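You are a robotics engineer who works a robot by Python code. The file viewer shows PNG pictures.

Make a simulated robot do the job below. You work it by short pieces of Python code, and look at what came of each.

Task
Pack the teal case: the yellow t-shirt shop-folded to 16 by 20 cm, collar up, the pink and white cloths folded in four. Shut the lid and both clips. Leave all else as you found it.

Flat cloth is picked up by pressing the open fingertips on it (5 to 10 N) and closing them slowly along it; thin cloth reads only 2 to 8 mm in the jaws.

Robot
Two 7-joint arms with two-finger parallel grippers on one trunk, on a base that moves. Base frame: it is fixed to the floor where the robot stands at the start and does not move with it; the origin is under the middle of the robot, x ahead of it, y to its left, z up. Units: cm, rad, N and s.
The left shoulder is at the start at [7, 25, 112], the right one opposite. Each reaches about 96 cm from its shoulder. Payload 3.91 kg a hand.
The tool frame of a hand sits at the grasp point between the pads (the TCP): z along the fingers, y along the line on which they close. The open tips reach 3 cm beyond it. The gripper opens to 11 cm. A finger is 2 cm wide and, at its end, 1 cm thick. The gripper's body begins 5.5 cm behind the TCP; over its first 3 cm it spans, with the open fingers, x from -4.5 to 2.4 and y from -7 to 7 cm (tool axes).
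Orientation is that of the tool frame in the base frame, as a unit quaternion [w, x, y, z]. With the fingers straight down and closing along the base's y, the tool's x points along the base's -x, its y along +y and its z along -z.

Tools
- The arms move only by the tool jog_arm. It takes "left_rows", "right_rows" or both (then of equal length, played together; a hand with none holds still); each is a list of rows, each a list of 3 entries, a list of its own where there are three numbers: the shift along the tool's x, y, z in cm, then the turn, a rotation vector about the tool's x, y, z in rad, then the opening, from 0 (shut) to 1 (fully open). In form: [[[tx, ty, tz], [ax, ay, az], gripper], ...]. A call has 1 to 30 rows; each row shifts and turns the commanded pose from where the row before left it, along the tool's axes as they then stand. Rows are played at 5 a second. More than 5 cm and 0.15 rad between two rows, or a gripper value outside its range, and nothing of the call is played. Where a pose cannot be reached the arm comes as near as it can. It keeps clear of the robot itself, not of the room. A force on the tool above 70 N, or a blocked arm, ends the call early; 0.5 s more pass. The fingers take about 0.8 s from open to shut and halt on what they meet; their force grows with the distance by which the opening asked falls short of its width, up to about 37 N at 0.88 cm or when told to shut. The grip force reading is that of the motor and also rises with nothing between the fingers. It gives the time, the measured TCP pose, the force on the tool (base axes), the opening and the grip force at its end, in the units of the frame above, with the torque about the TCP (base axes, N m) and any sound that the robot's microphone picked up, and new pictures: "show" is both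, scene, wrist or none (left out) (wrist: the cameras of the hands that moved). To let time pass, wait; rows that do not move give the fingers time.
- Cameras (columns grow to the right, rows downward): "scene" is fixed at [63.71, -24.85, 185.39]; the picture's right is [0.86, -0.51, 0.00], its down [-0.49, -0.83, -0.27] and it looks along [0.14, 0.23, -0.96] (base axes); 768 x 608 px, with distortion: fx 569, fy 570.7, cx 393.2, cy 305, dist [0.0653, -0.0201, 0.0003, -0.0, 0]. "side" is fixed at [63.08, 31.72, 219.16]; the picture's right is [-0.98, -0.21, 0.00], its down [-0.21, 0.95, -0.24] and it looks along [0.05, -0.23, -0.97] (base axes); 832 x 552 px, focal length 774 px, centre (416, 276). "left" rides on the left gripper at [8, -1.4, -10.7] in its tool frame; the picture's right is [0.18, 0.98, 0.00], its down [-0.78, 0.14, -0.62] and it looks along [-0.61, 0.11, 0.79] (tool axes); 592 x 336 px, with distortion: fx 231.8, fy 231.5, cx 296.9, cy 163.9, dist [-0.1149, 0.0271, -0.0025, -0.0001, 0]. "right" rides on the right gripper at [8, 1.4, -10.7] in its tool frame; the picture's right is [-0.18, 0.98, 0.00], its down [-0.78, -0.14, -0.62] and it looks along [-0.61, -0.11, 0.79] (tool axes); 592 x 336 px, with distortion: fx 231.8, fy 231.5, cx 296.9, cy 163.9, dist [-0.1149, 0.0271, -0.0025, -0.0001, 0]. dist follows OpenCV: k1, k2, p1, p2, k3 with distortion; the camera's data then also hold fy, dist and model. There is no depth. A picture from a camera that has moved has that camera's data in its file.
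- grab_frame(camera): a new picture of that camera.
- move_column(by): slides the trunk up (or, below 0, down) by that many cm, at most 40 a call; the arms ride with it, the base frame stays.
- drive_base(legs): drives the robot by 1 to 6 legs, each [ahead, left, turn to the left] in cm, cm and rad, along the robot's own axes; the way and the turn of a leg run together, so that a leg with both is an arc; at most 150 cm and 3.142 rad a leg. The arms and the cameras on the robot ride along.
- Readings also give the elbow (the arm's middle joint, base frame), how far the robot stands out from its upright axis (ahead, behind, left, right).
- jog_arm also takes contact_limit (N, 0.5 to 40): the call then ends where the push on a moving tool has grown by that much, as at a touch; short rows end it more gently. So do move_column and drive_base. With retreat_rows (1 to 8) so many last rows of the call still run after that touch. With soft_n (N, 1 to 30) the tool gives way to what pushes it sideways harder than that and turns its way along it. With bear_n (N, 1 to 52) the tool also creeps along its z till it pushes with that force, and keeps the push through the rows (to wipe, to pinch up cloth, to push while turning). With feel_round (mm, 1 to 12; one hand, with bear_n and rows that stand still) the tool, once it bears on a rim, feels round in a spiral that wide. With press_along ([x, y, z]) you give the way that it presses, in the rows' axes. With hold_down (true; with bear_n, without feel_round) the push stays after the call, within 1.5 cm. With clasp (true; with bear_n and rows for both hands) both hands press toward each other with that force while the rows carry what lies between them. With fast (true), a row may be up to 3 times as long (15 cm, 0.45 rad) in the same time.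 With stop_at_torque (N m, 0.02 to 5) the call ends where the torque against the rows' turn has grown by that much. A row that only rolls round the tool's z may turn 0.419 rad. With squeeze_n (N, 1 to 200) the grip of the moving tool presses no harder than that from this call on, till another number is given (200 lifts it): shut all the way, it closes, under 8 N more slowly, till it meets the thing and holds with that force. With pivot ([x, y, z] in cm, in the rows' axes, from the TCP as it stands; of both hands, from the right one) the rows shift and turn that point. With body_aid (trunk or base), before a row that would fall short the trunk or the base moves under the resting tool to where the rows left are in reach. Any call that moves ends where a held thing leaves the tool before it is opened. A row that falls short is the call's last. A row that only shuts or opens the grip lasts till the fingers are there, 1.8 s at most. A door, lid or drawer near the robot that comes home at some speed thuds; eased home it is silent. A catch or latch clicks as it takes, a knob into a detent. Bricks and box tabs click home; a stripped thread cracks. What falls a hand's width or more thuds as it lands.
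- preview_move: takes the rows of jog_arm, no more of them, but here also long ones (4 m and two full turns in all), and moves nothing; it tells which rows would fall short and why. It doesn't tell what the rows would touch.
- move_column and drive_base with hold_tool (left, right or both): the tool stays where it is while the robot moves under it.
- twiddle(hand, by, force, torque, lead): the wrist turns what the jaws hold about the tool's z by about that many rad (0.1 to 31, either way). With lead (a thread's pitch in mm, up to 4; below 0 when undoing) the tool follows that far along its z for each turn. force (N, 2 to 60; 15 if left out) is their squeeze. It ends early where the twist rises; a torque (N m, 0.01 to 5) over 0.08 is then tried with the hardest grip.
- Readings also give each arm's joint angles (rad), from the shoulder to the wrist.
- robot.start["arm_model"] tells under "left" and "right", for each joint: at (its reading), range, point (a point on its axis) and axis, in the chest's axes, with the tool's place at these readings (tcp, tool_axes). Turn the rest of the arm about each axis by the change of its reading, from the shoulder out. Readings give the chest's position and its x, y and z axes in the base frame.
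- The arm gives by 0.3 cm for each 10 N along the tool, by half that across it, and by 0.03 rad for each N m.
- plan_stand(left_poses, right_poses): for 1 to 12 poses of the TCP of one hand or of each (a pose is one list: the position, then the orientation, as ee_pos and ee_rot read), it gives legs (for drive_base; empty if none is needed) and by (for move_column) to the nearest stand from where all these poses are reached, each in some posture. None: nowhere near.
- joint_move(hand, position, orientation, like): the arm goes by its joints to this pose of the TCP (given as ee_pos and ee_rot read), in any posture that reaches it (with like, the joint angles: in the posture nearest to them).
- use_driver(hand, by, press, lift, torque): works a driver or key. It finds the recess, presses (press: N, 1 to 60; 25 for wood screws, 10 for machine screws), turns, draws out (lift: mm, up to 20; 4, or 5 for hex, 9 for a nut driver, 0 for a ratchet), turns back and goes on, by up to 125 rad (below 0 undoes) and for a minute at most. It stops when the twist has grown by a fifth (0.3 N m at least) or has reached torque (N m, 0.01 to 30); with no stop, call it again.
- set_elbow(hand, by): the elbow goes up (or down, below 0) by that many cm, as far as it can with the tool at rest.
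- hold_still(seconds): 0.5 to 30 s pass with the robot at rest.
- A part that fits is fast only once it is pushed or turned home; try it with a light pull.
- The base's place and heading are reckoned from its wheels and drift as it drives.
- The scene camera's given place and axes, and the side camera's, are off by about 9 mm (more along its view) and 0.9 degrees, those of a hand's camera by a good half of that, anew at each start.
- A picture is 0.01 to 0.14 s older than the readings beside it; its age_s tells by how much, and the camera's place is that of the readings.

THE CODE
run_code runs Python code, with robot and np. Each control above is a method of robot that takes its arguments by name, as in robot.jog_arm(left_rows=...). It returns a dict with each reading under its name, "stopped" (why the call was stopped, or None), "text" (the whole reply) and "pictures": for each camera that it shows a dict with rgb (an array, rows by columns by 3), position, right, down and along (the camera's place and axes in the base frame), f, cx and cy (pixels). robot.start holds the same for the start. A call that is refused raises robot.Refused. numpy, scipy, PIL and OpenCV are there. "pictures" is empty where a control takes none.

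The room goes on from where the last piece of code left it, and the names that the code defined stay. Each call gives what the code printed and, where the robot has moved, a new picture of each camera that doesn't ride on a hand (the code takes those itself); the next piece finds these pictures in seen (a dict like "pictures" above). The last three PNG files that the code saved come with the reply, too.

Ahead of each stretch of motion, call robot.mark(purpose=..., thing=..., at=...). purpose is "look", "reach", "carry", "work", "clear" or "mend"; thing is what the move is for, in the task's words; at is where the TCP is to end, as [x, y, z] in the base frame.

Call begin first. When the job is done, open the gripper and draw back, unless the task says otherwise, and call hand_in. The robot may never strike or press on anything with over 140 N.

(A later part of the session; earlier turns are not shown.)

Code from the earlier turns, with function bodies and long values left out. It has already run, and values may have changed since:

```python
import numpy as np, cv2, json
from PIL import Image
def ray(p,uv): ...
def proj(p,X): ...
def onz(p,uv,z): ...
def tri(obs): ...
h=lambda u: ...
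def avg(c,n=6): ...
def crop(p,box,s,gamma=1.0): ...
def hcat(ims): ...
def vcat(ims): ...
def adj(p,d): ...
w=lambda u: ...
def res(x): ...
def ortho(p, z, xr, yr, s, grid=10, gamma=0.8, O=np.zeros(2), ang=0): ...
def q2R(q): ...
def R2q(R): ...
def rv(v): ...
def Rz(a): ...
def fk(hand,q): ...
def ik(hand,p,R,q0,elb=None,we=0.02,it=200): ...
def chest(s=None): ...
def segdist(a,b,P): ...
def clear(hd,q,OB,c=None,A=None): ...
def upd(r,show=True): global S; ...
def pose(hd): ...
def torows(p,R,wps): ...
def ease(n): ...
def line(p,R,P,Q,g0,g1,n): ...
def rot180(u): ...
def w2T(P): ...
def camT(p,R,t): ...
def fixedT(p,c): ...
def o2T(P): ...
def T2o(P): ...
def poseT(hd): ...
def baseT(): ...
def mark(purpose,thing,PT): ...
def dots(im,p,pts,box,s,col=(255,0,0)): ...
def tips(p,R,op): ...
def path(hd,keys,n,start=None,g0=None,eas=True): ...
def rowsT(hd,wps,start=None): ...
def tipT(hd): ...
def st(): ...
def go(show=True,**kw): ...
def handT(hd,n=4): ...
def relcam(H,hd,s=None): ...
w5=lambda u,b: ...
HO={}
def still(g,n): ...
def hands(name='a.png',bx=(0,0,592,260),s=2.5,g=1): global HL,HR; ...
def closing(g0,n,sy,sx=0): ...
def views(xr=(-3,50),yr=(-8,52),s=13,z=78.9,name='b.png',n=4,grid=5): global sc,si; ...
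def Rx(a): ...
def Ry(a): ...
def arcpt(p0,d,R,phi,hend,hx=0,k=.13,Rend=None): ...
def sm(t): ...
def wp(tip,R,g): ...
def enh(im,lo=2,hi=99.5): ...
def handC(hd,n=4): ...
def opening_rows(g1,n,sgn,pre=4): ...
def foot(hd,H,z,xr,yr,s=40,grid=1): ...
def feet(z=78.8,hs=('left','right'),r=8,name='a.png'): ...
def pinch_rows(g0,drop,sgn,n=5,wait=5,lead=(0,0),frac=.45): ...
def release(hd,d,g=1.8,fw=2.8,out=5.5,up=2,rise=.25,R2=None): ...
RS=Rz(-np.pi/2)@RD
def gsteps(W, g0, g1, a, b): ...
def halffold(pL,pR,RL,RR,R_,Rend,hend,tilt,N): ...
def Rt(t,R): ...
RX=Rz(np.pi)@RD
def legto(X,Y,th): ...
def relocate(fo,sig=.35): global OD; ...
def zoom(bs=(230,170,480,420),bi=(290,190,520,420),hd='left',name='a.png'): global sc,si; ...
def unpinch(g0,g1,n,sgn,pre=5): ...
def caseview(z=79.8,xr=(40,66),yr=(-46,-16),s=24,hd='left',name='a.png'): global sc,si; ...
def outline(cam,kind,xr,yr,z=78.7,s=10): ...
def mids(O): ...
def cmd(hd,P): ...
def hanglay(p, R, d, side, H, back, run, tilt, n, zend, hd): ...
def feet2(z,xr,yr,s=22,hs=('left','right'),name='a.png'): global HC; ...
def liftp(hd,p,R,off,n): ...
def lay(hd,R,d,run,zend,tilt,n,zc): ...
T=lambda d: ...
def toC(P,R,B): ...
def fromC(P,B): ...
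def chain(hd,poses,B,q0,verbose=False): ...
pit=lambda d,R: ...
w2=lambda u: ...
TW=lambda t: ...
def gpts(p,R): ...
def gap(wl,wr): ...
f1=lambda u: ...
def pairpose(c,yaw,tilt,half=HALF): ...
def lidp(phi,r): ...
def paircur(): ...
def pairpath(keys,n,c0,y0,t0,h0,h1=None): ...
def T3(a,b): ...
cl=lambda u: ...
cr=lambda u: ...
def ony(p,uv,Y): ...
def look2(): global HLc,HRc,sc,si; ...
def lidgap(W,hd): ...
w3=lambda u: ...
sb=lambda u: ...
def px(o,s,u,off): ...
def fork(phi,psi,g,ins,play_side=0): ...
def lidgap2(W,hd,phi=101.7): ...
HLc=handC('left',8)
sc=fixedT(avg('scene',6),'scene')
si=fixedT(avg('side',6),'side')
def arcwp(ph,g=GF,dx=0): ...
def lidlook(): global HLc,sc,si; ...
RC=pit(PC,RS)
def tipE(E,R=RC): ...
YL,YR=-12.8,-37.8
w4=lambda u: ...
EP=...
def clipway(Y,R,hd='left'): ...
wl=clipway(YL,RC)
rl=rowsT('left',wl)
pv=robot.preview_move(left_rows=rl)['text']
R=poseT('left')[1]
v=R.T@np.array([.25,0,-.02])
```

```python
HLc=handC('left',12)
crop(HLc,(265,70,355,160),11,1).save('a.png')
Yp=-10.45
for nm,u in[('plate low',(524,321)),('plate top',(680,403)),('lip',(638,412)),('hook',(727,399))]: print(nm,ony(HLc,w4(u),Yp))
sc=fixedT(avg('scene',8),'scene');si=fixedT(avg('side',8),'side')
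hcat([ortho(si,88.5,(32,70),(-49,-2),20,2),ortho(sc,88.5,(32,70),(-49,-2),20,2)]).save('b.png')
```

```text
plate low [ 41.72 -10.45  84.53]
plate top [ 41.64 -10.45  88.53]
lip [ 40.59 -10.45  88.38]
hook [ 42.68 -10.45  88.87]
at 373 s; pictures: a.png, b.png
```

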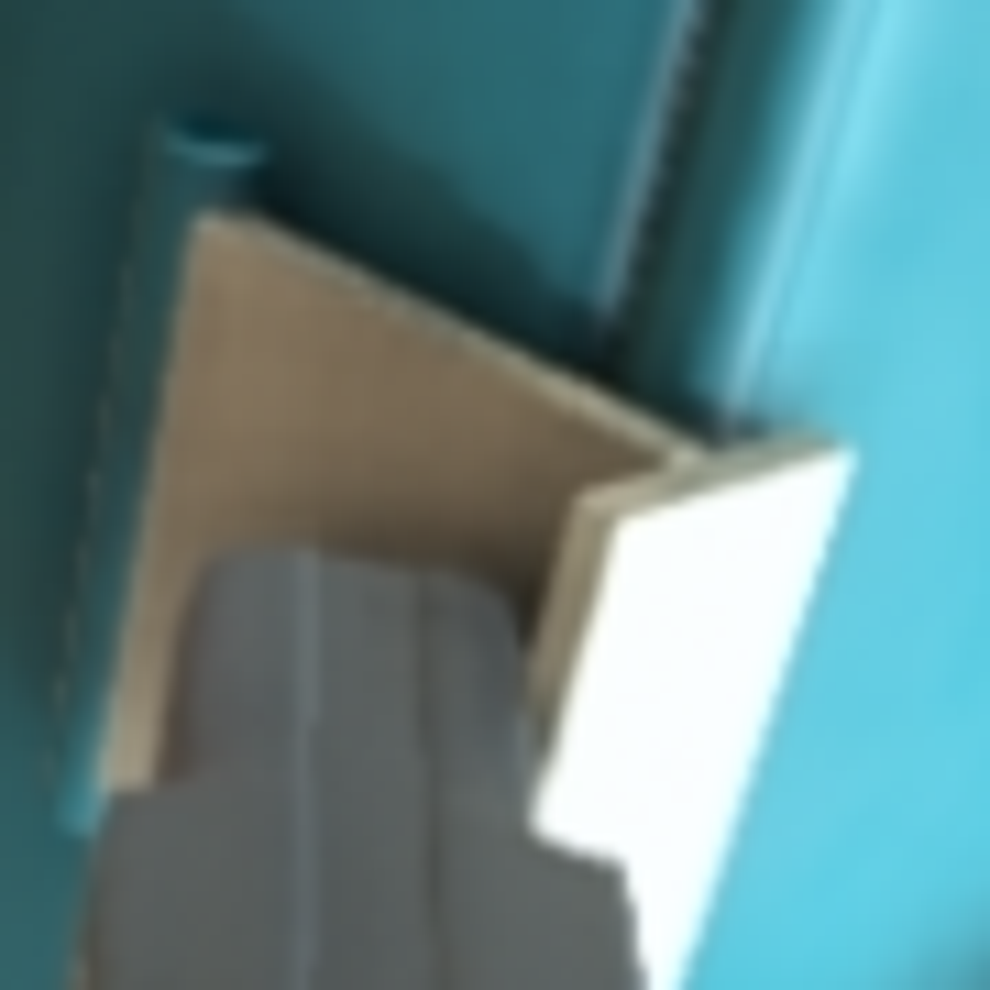

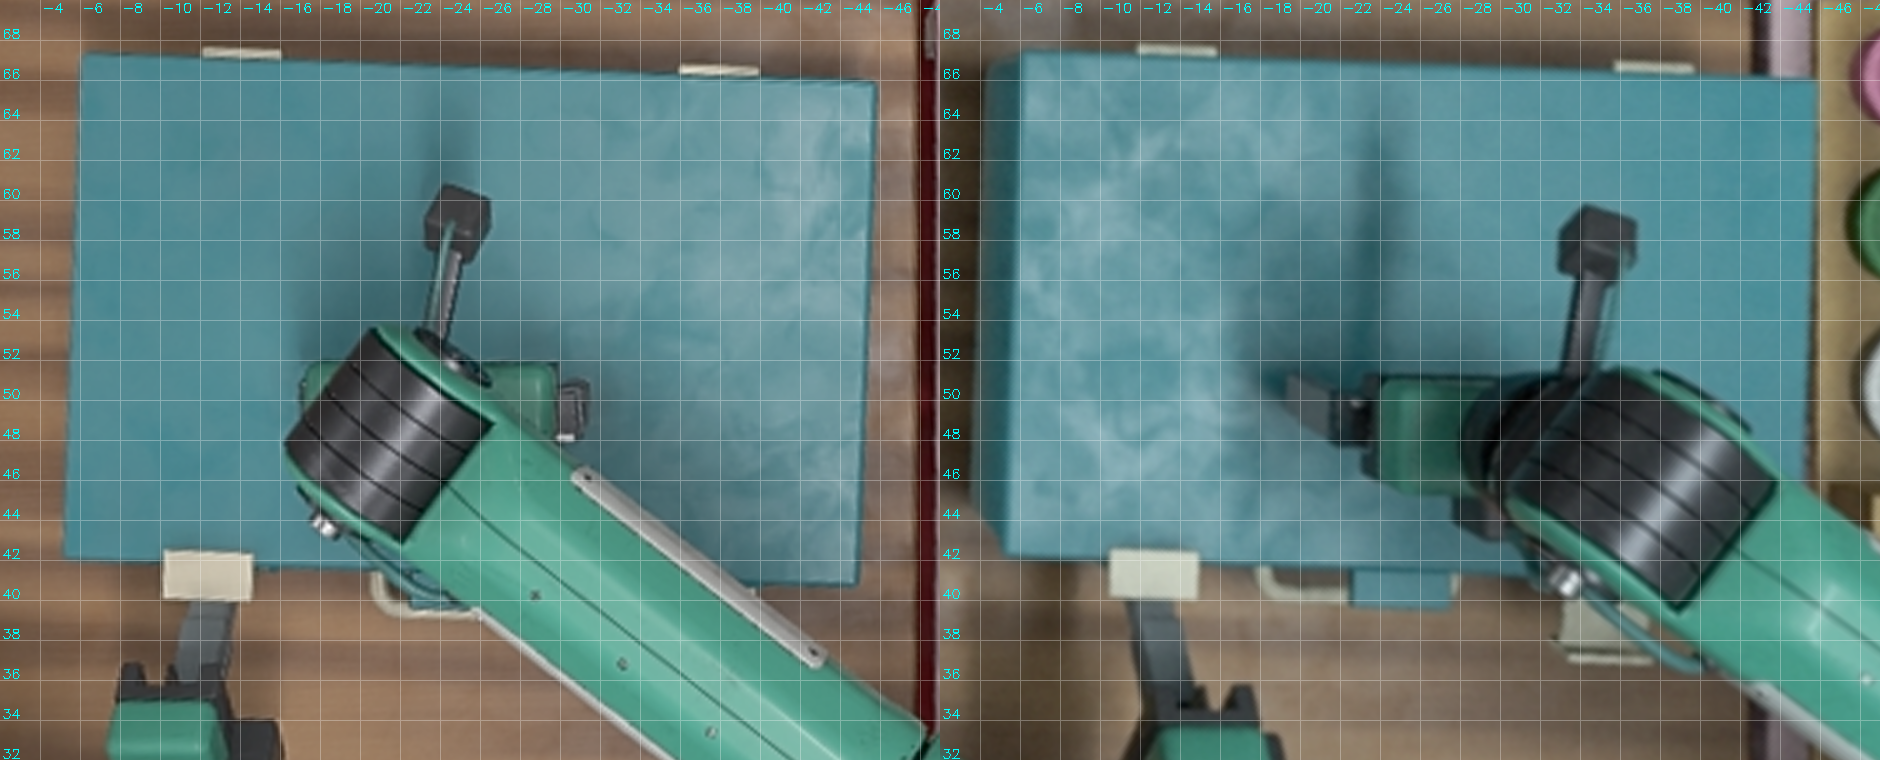

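```python
YR=-37.4;p=tipT('left');ok=None
for yaw in(0,-.12,-.25):
    RCR=Rz(yaw)@pit(46,RS)
    wl=gsteps(path('left',[(.2,p+[-4,-.8,-.4],RC,0),(.58,cmd('left',(32.2,-27,83.8)),Rz(yaw*.6)@pit(47,RS),0),(.86,cmd('left',tipE((33.9,YR+.3,81.5),RCR)),RCR,0),(1,cmd('left',tipE((35.5,YR,81.3),RCR)),RCR,0)],22),0,0,0,1)
    full=wl+[wp(tipE((37,YR,85.5),RCR),RCR,0),wp(tipE((42,YR,87.7),RCR),RCR,0)]
    pv=robot.preview_move(left_rows=torows(*poseT('left'),full))['text'];print(yaw,pv[:300])
    if pv.startswith('every row'): ok=yaw;break
cur=(poseT('right')[0],poseT('right')[1],0);print(min(gap(full,[cur]*len(full))))
if ok is not None:
    rl=rowsT('left',wl)
    mark('reach','right clip of the teal case',wl[-1][0])
    r=go(left_rows=rl)
    lidlook()
    hcat([ortho(si,88.5,(32,70),(-49,-2),20,2),ortho(sc,88.5,(32,70),(-49,-2),20,2)]).save('b.png')
```

```text
0 every row is in reach
8.2
t 378.6 stopped None
  > left joints allow a turn about the tool's z of: [3.84, -2.793]
  left tip [ 36.15 -37.88  80.46] z [ 0.73 -0.   -0.69] x [ 0.  1. -0.] F [0.2 0.5 0.1] op 0.0 gf 28.9 q [1.11, -0.25, -1.97, 1.41, 0.45, -1.68, 0.57] el [ 35.  -6. 108.]
  right tip [ 49.84 -25.    88.05] z [ 0.01  0.   -1.  ] x [ 1.   -0.01  0.01] F [10.8 -2.7 41.5] op 10.0 gf 0.1 q [1.23, 0.3, -1.5, 1.48, -1.9, 1.5, 0.95] el [ 26. -53. 113.]
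at 379 s; pictures: scene, side, a.png, b.png
```

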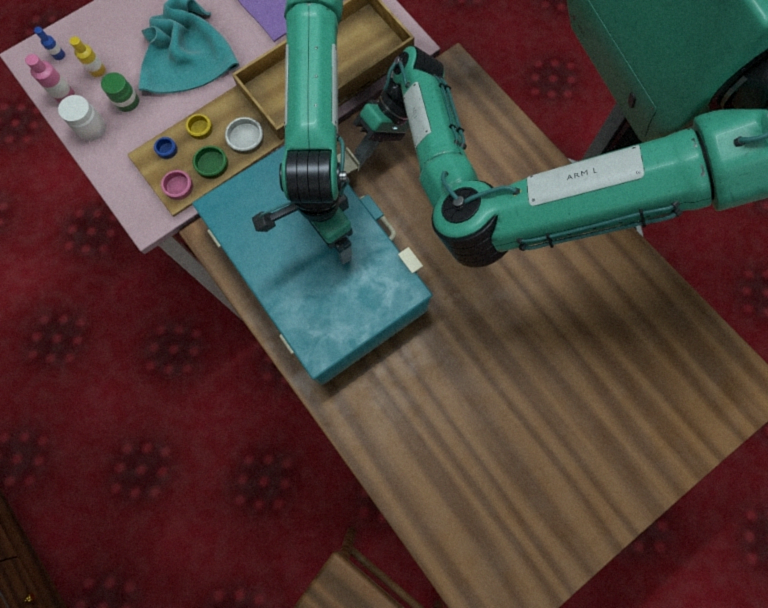

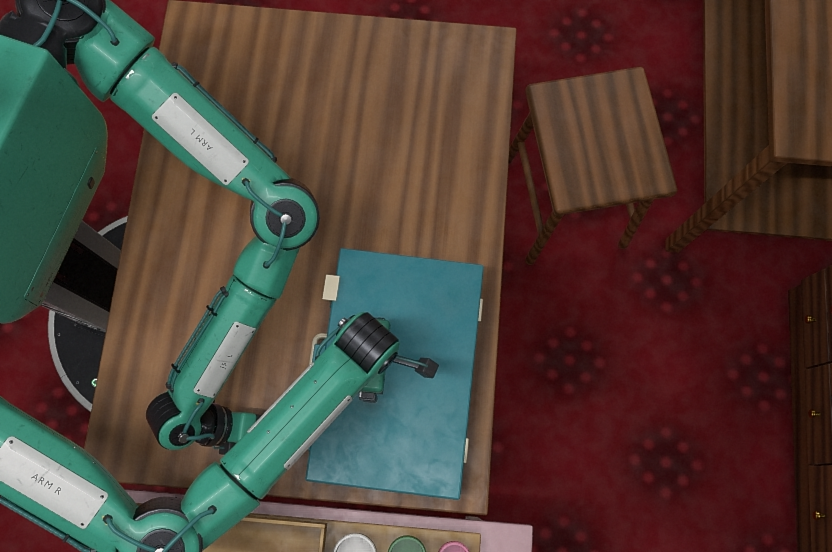

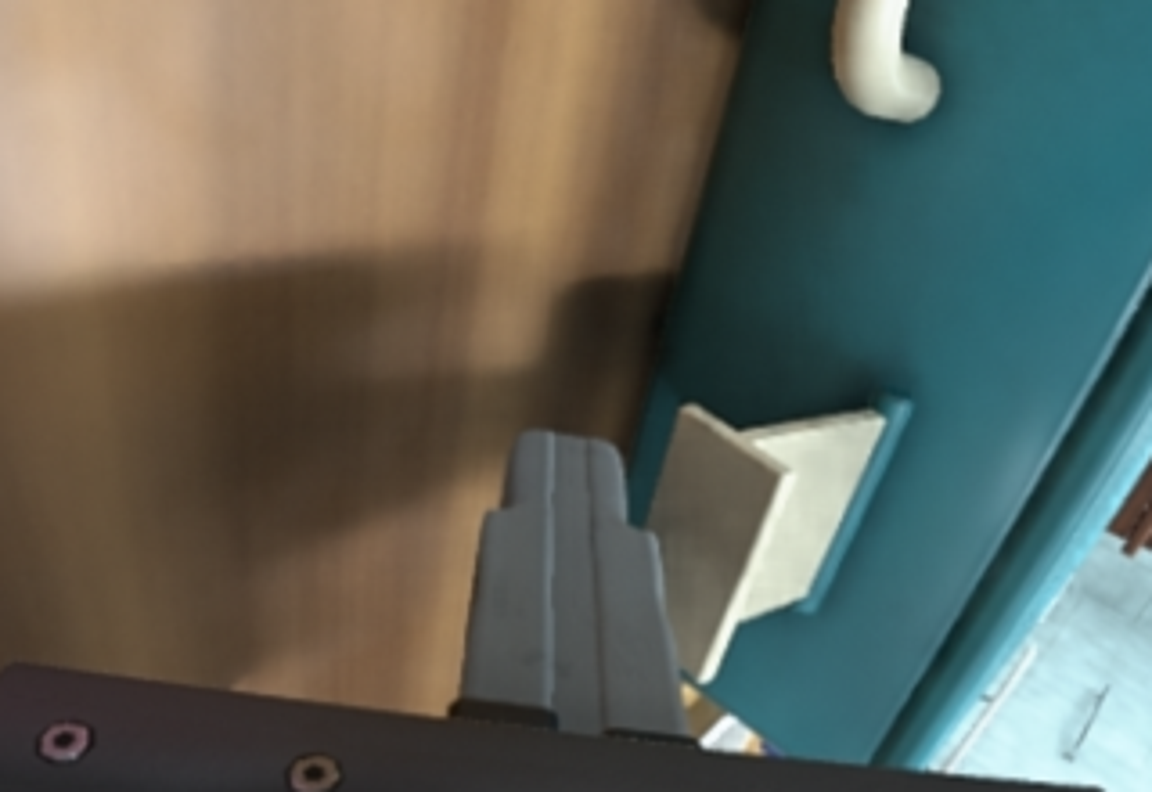

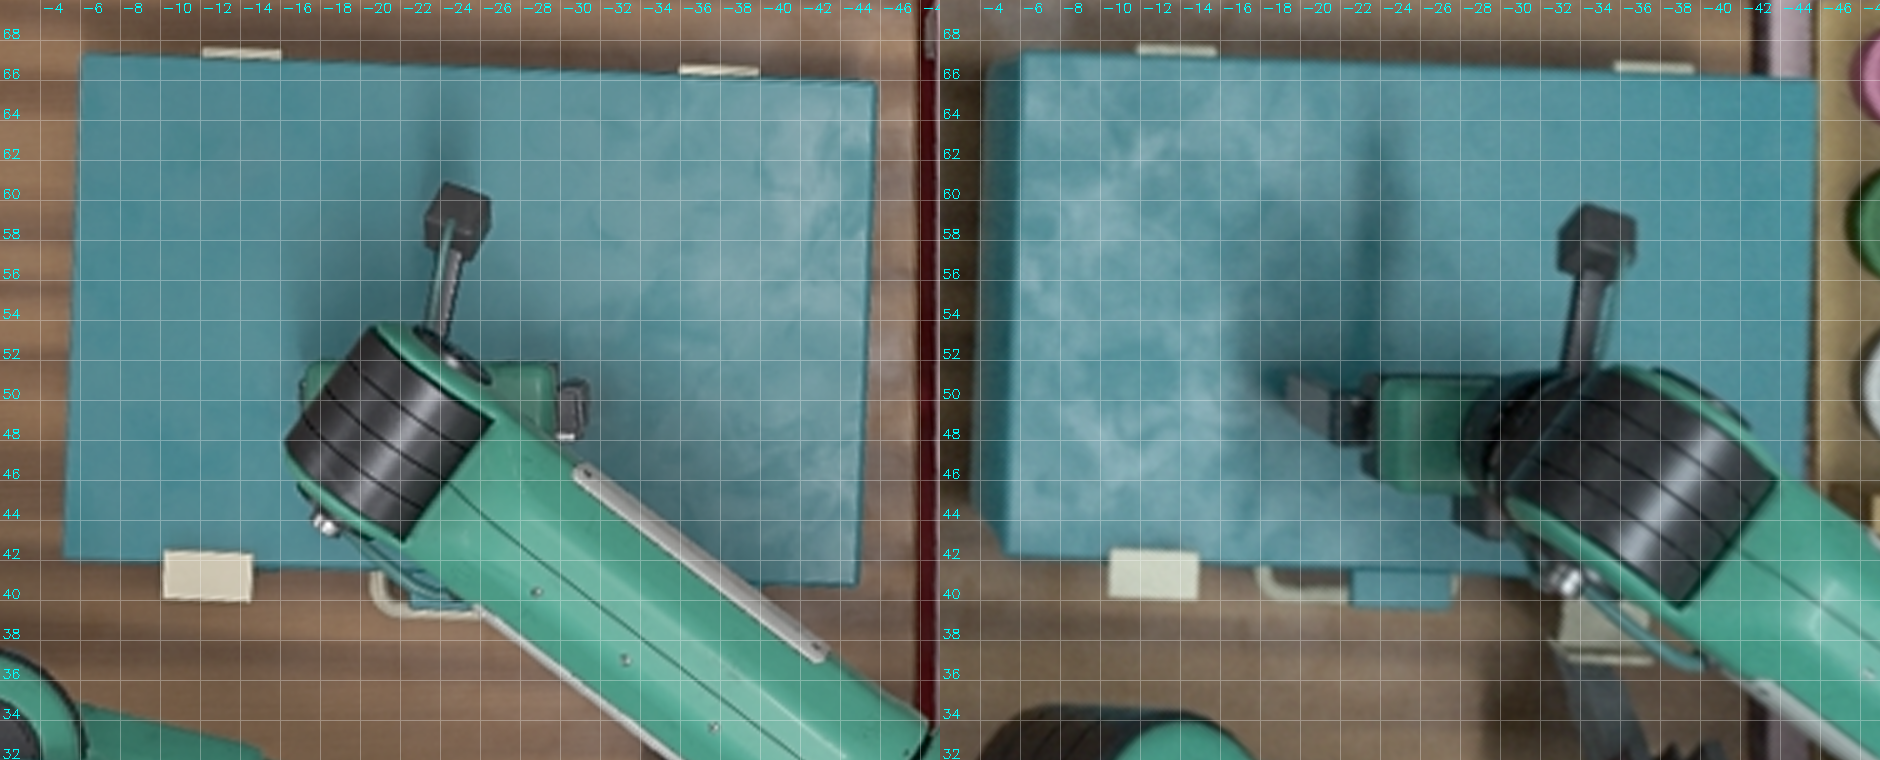

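```python
Ec=tipT('left')+HO['left']+poseT('left')[1][:,1];print('E',Ec)
best=None
for Yp in np.arange(-36.5,-34,.05):
    a=ony(HLc,w4((786,470)),Yp);b=ony(HLc,w4((706,681)),Yp-4.4);e=abs(a[2]-b[2])+abs(a[0]-b[0]-.15)
    if best is None or e<best[0]: best=(e,Yp,a,b)
print(best);Yp=best[1]
pts={nm:ony(HLc,w4(u),Yp) for nm,u in[('lip',(690,406)),('hook',(786,470)),('hinge',(878,411))]};print(pts)
dx=pts['hinge'][0]-39.89;dz=pts['hinge'][2]-84.36;print(dx,dz,Yp-2.2)
EP2=EP[1:]+[(41.1,87.68),(41.4,87.66),(41.7,87.64)]
wl=[wp(cmd('left',tipE((x+dx,Yp-2.2,zz-.12+dz),RCR)),RCR,0) for x,zz in [(36.45,81.7)]+EP2]
rl=rowsT('left',wl);print(np.round([x[0] for x in rl[:3]],2))
pv=robot.preview_move(left_rows=rl)['text'];print(pv)
if pv.startswith('every row') and abs(dz)<.5 and 0<dx<1.6:
    mark('work','right clip of the teal case',wl[-3][0])
    r=go(left_rows=rl,contact_limit=27)
    lidlook();print('E',tipT('left')+HO['left']+poseT('left')[1][:,1])
    hcat([ortho(si,88.5,(32,70),(-49,-2),20,2),ortho(sc,88.5,(32,70),(-49,-2),20,2)]).save('b.png')
```

```text
E [ 36.53382974 -37.63710228  81.30728035]
(np.float64(0.11000000000000085), np.float64(-35.10000000000008), array([ 35.89, -35.1 ,  84.84]), array([ 35.77, -39.5 ,  84.92]))
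{'lip': array([ 36.25, -35.1 ,  82.72]), 'hook': array([ 35.89, -35.1 ,  84.84]), 'hinge': array([ 39.79, -35.1 ,  84.61])}
-0.10000000000000142 0.25 -37.30000000000008
[[ 0.32  0.37 -0.59]
 [-0.    0.68 -0.31]
 [-0.    0.76 -0.94]]
every row is in reach
at 379 s; pictures: scene, side
```

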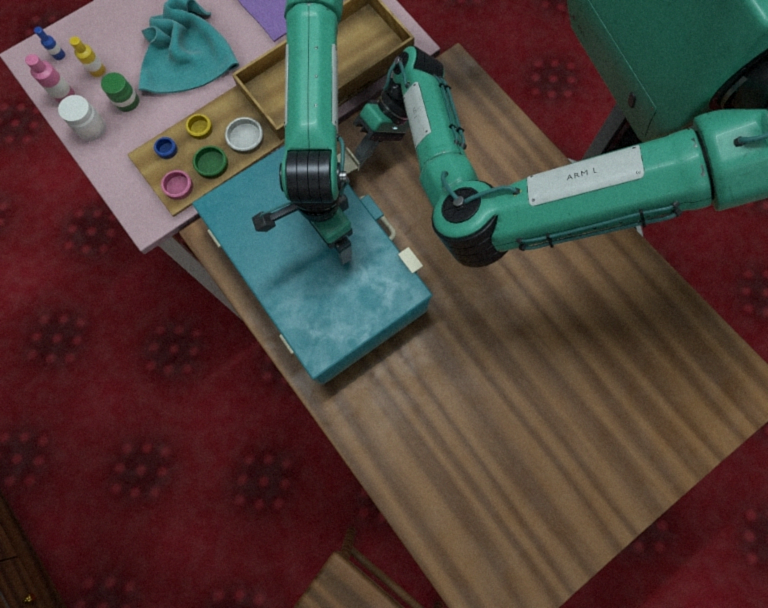

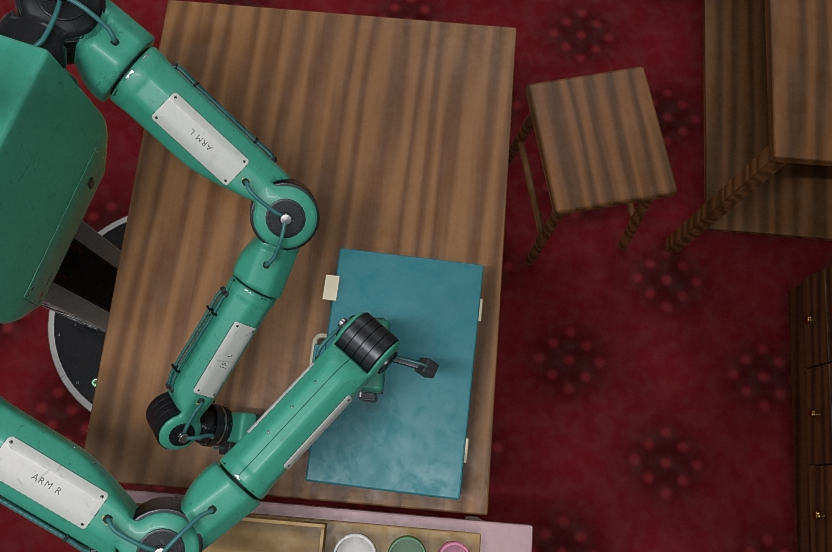

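```python
Yp=min(np.arange(-36.5,-34,.02),key=lambda Y:abs(ony(HLc,w4((878,411)),Y)[2]-84.36))
pts={nm:ony(HLc,w4(u),Yp) for nm,u in[('lip',(690,406)),('hook',(786,470)),('hinge',(878,411))]};print(Yp,pts)
dx=pts['hinge'][0]-39.89
wl=[wp(cmd('left',tipE((x+dx,Yp-2.2,zz-.12),RCR)),RCR,0) for x,zz in [(36.3,81.6)]+EP2]
rl=rowsT('left',wl);print(dx,np.round([x[0] for x in rl[:3]],2))
pv=robot.preview_move(left_rows=rl)['text'];print(pv)
if pv.startswith('every row') and 0<dx<1.6:
    mark('work','right clip of the teal case',wl[-3][0])
    r=go(left_rows=rl,contact_limit=27)
    lidlook();print('E',tipT('left')+HO['left']+poseT('left')[1][:,1])
    hcat([ortho(si,88.5,(32,70),(-49,-2),20,2),ortho(sc,88.5,(32,70),(-49,-2),20,2)]).save('b.png')
```

```text
-35.41999999999983 {'lip': array([ 36.9 , -35.42,  82.35]), 'hook': array([ 36.52, -35.42,  84.6 ]), 'hinge': array([ 40.64, -35.42,  84.35])}
0.75 [[ 0.01  0.6   0.16]
 [-0.    0.85 -0.27]
 [-0.    0.76 -0.94]]
every row is in reach
t 383.5 stopped None
  > left joints allow a turn about the tool's z of: [3.84, -3.142]
  > heard: click
  left tip [ 40.87 -38.1   86.86] z [ 0.71 -0.   -0.71] x [ 0.  1. -0.] F [-22.8  -1.    0.7] op 0.0 gf 28.4 q [1.22, -0.18, -1.86, 1.47, 0.53, -1.68, 0.46] el [ 38.  -4. 112.]
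  right tip [ 49.97 -24.93  88.06] z [ 0.02  0.   -1.  ] x [1.   0.   0.02] F [18.1  0.2 41.2] op 9.97 gf 0.0 q [1.23, 0.29, -1.5, 1.48, -1.91, 1.49, 0.93] el [ 26. -53. 113.]
E [ 41.27311377 -37.84980763  87.69223502]
at 384 s; pictures: scene, side, a.png, b.png
```

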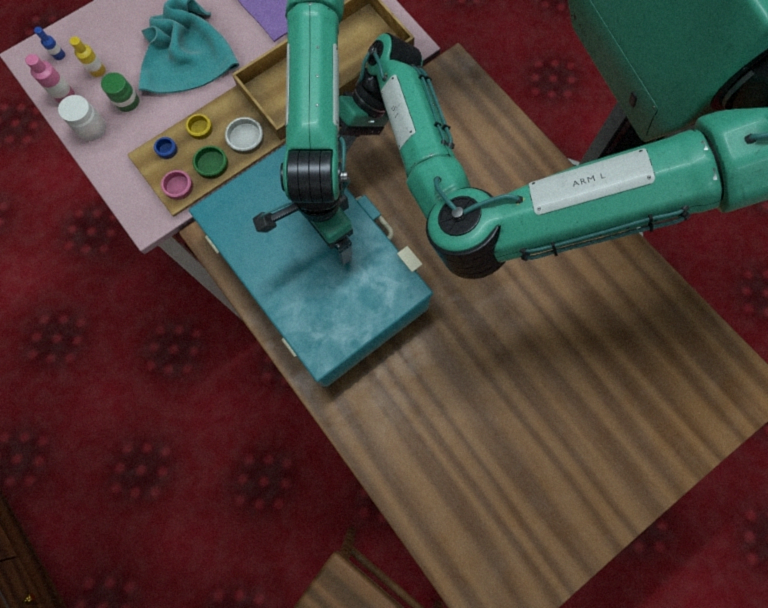

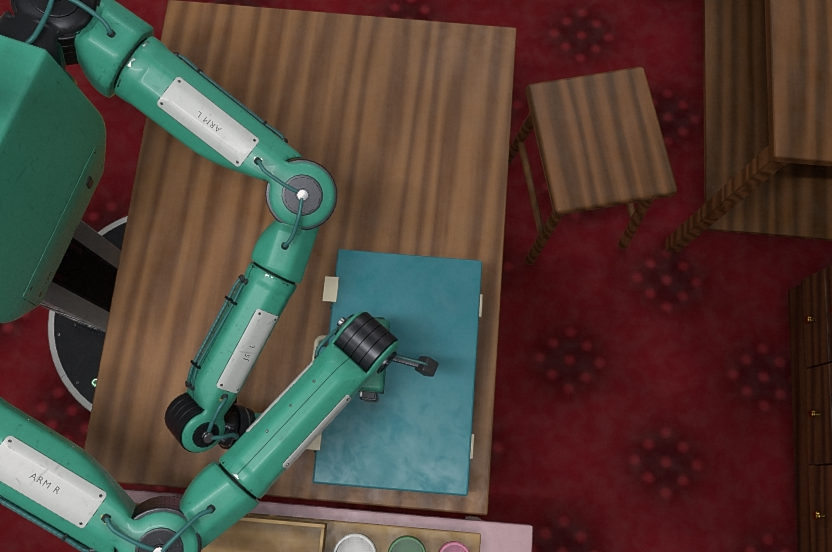

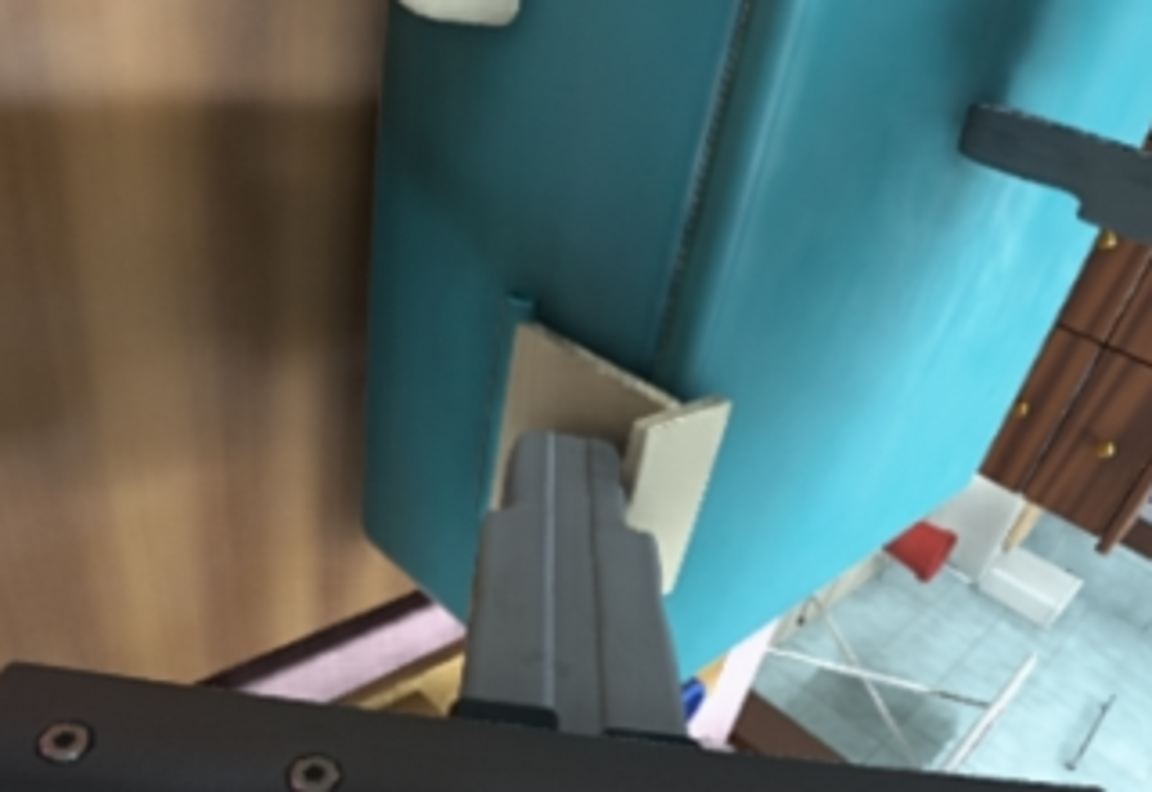

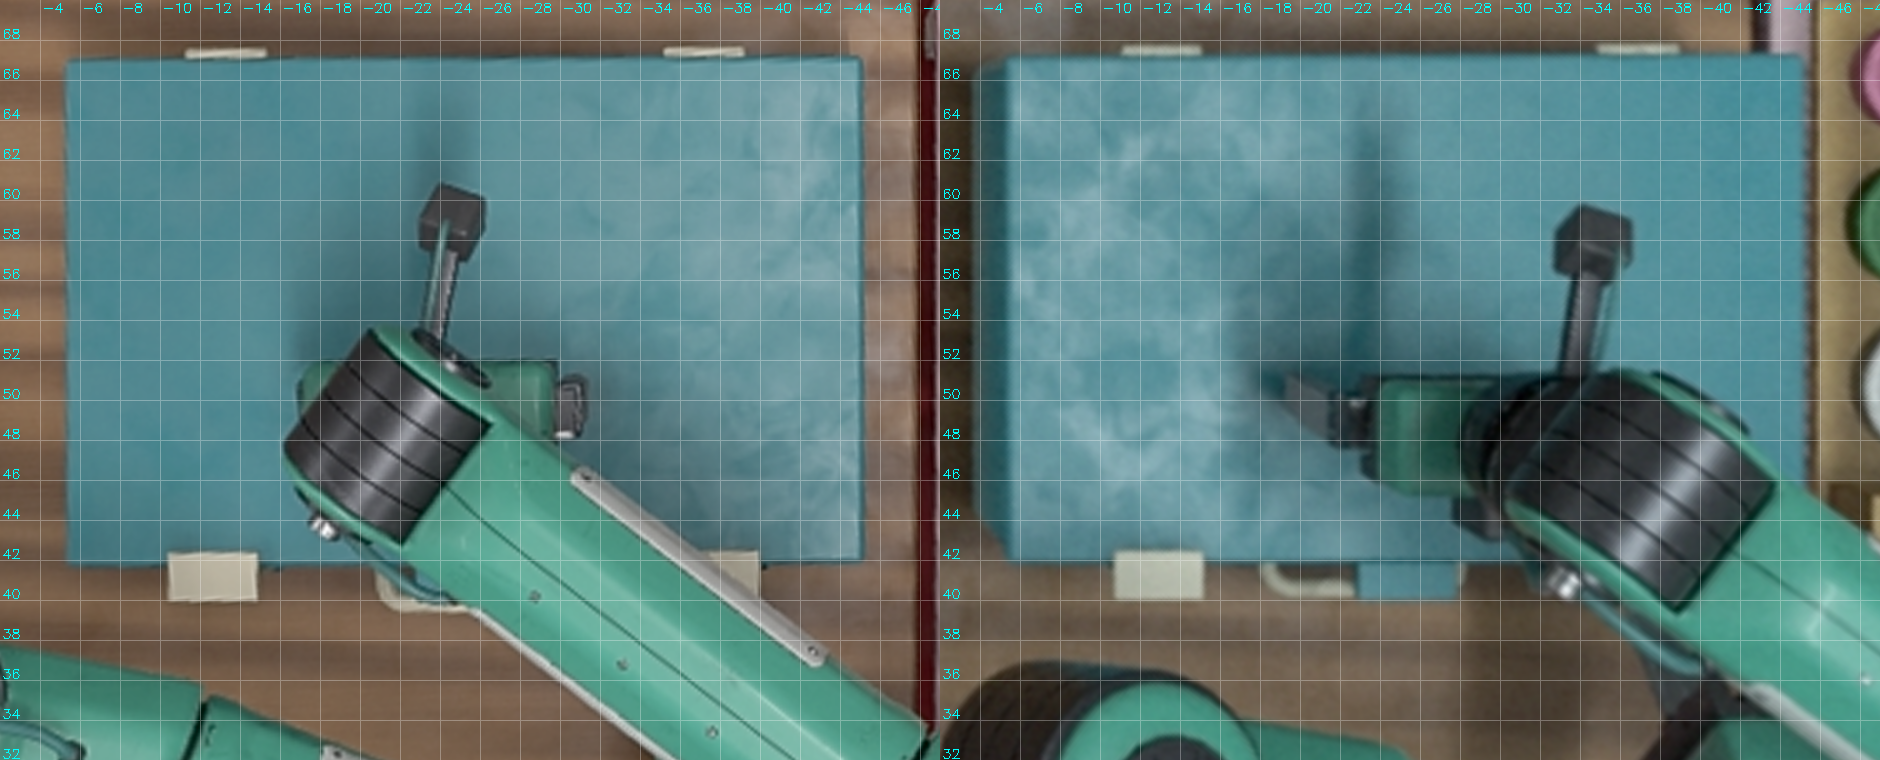

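```python
pl,pr=tipT('left'),tipT('right');n=22
wl=gsteps(path('left',[(.22,pl+[-6,.5,-.2],RCR,0),(.6,(30,-22,93),pit(35,RS),0),(1,(27,2,101),pit(15,RS),0)],n),0,11,7,13)
wr=gsteps(path('right',[(.2,pr+[-.3,0,3.5],RX,0),(.55,(46,-31,100),RX,0),(1,(30,-47,104),Rz(-.2)@RX,0)],n),10,11,6,7)
rr,rl=rowsT('right',wr),rowsT('left',wl)
pv=robot.preview_move(left_rows=rl,right_rows=rr)['text'];print(pv);G=gap(wl,wr);print(min(G))
if pv.startswith('every row') and min(G)>3:
    mark('clear','teal case',wl[-1][0])
    r=go(left_rows=rl,right_rows=rr)
    sc=fixedT(avg('scene',8),'scene');si=fixedT(avg('side',8),'side')
    hcat([ortho(si,88.5,(32,70),(-49,-2),20,2),ortho(sc,88.5,(32,70),(-49,-2),20,2)]).save('b.png')
    hands()
    s0=robot.start['pictures']
    vcat([hcat([Image.fromarray(np.uint8(s0['scene']['rgb'])),Image.fromarray(np.uint8(s0['side']['rgb']))]),hcat([Image.fromarray(np.uint8(sc['rgb'])),Image.fromarray(np.uint8(si['rgb']))])]).save('cmp.png')
```

```text
left hand would fall short: row 18, 19, 20, 21, 22 (row 18: joint 4 at its end (1 is at the shoulder); short by 3.1 cm and 0.035 rad; the last pose is in reach with the trunk moved by 20.0 cm; with body_aid the robot looks for a place from which the rows are in reach)
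9.4
at 384 s; pictures: scene, side
```

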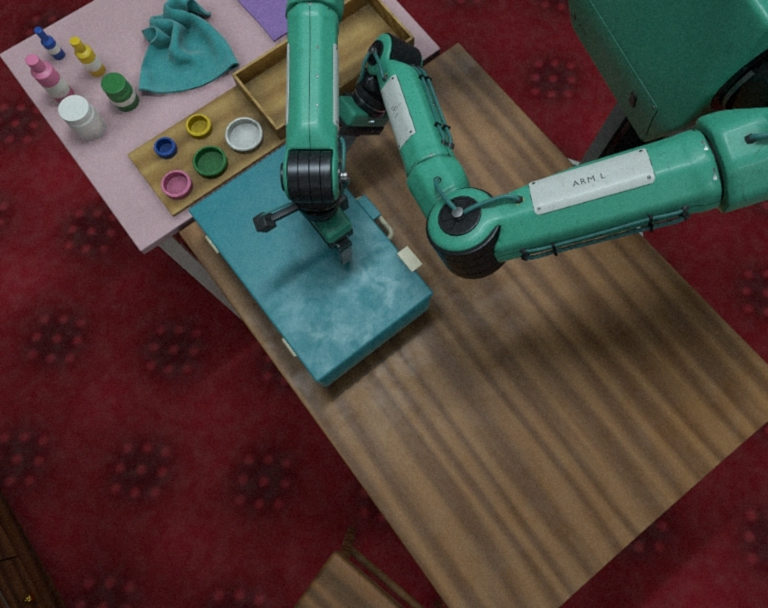

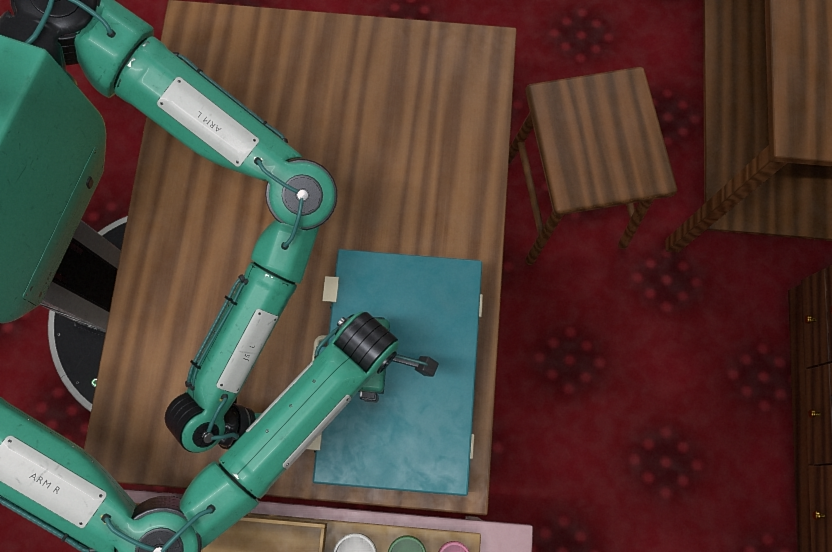

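```python
wl=gsteps(path('left',[(.25,pl+[-6,.5,-.2],RCR,0),(.62,(29,-26,92),pit(30,RS),0),(1,(25,-12,98),pit(8,RS),0)],n),0,11,8,14)
rl=rowsT('left',wl)
pv=robot.preview_move(left_rows=rl,right_rows=rr)['text'];print(pv);G=gap(wl,wr);print(min(G))
if pv.startswith('every row') and min(G)>3:
    mark('clear','teal case',wl[-1][0])
    r=go(left_rows=rl,right_rows=rr)
    sc=fixedT(avg('scene',8),'scene');si=fixedT(avg('side',8),'side')
    hcat([ortho(si,88.5,(32,70),(-49,-2),20,2),ortho(sc,88.5,(32,70),(-49,-2),20,2)]).save('b.png')
    hands()
    s0=robot.start['pictures']
    vcat([hcat([Image.fromarray(np.uint8(s0['scene']['rgb'])),Image.fromarray(np.uint8(s0['side']['rgb']))]),hcat([Image.fromarray(np.uint8(sc['rgb'])),Image.fromarray(np.uint8(si['rgb']))])]).save('cmp.png')
```

```text
every row is in reach
9.3
t 389.3 stopped None
  > left joints allow a turn about the tool's z of: [3.84, -2.443]
  > right joints allow a turn about the tool's z of: [1.92, -4.014]
  left tip [ 25.84 -11.83  97.58] z [ 0.15 -0.   -0.99] x [-0.01  1.   -0.  ] F [ 0.6  0.5 -0.1] op 10.95 gf 0.1 q [1.4, 0.41, -1.66, 2.42, 1.23, -1.69, 0.69] el [ 44.  18. 119.]
  right tip [ 29.62 -46.99 102.33] z [-0.02  0.   -1.  ] x [ 0.98 -0.2  -0.02] F [ 0.3 -0.2 -0.1] op 10.95 gf 0.1 q [1.31, 1.07, -1.3, 2.19, -1.64, 1.69, 1.05] el [  4. -73. 121.]
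at 389 s; pictures: scene, side, b.png, a.png, cmp.png
```

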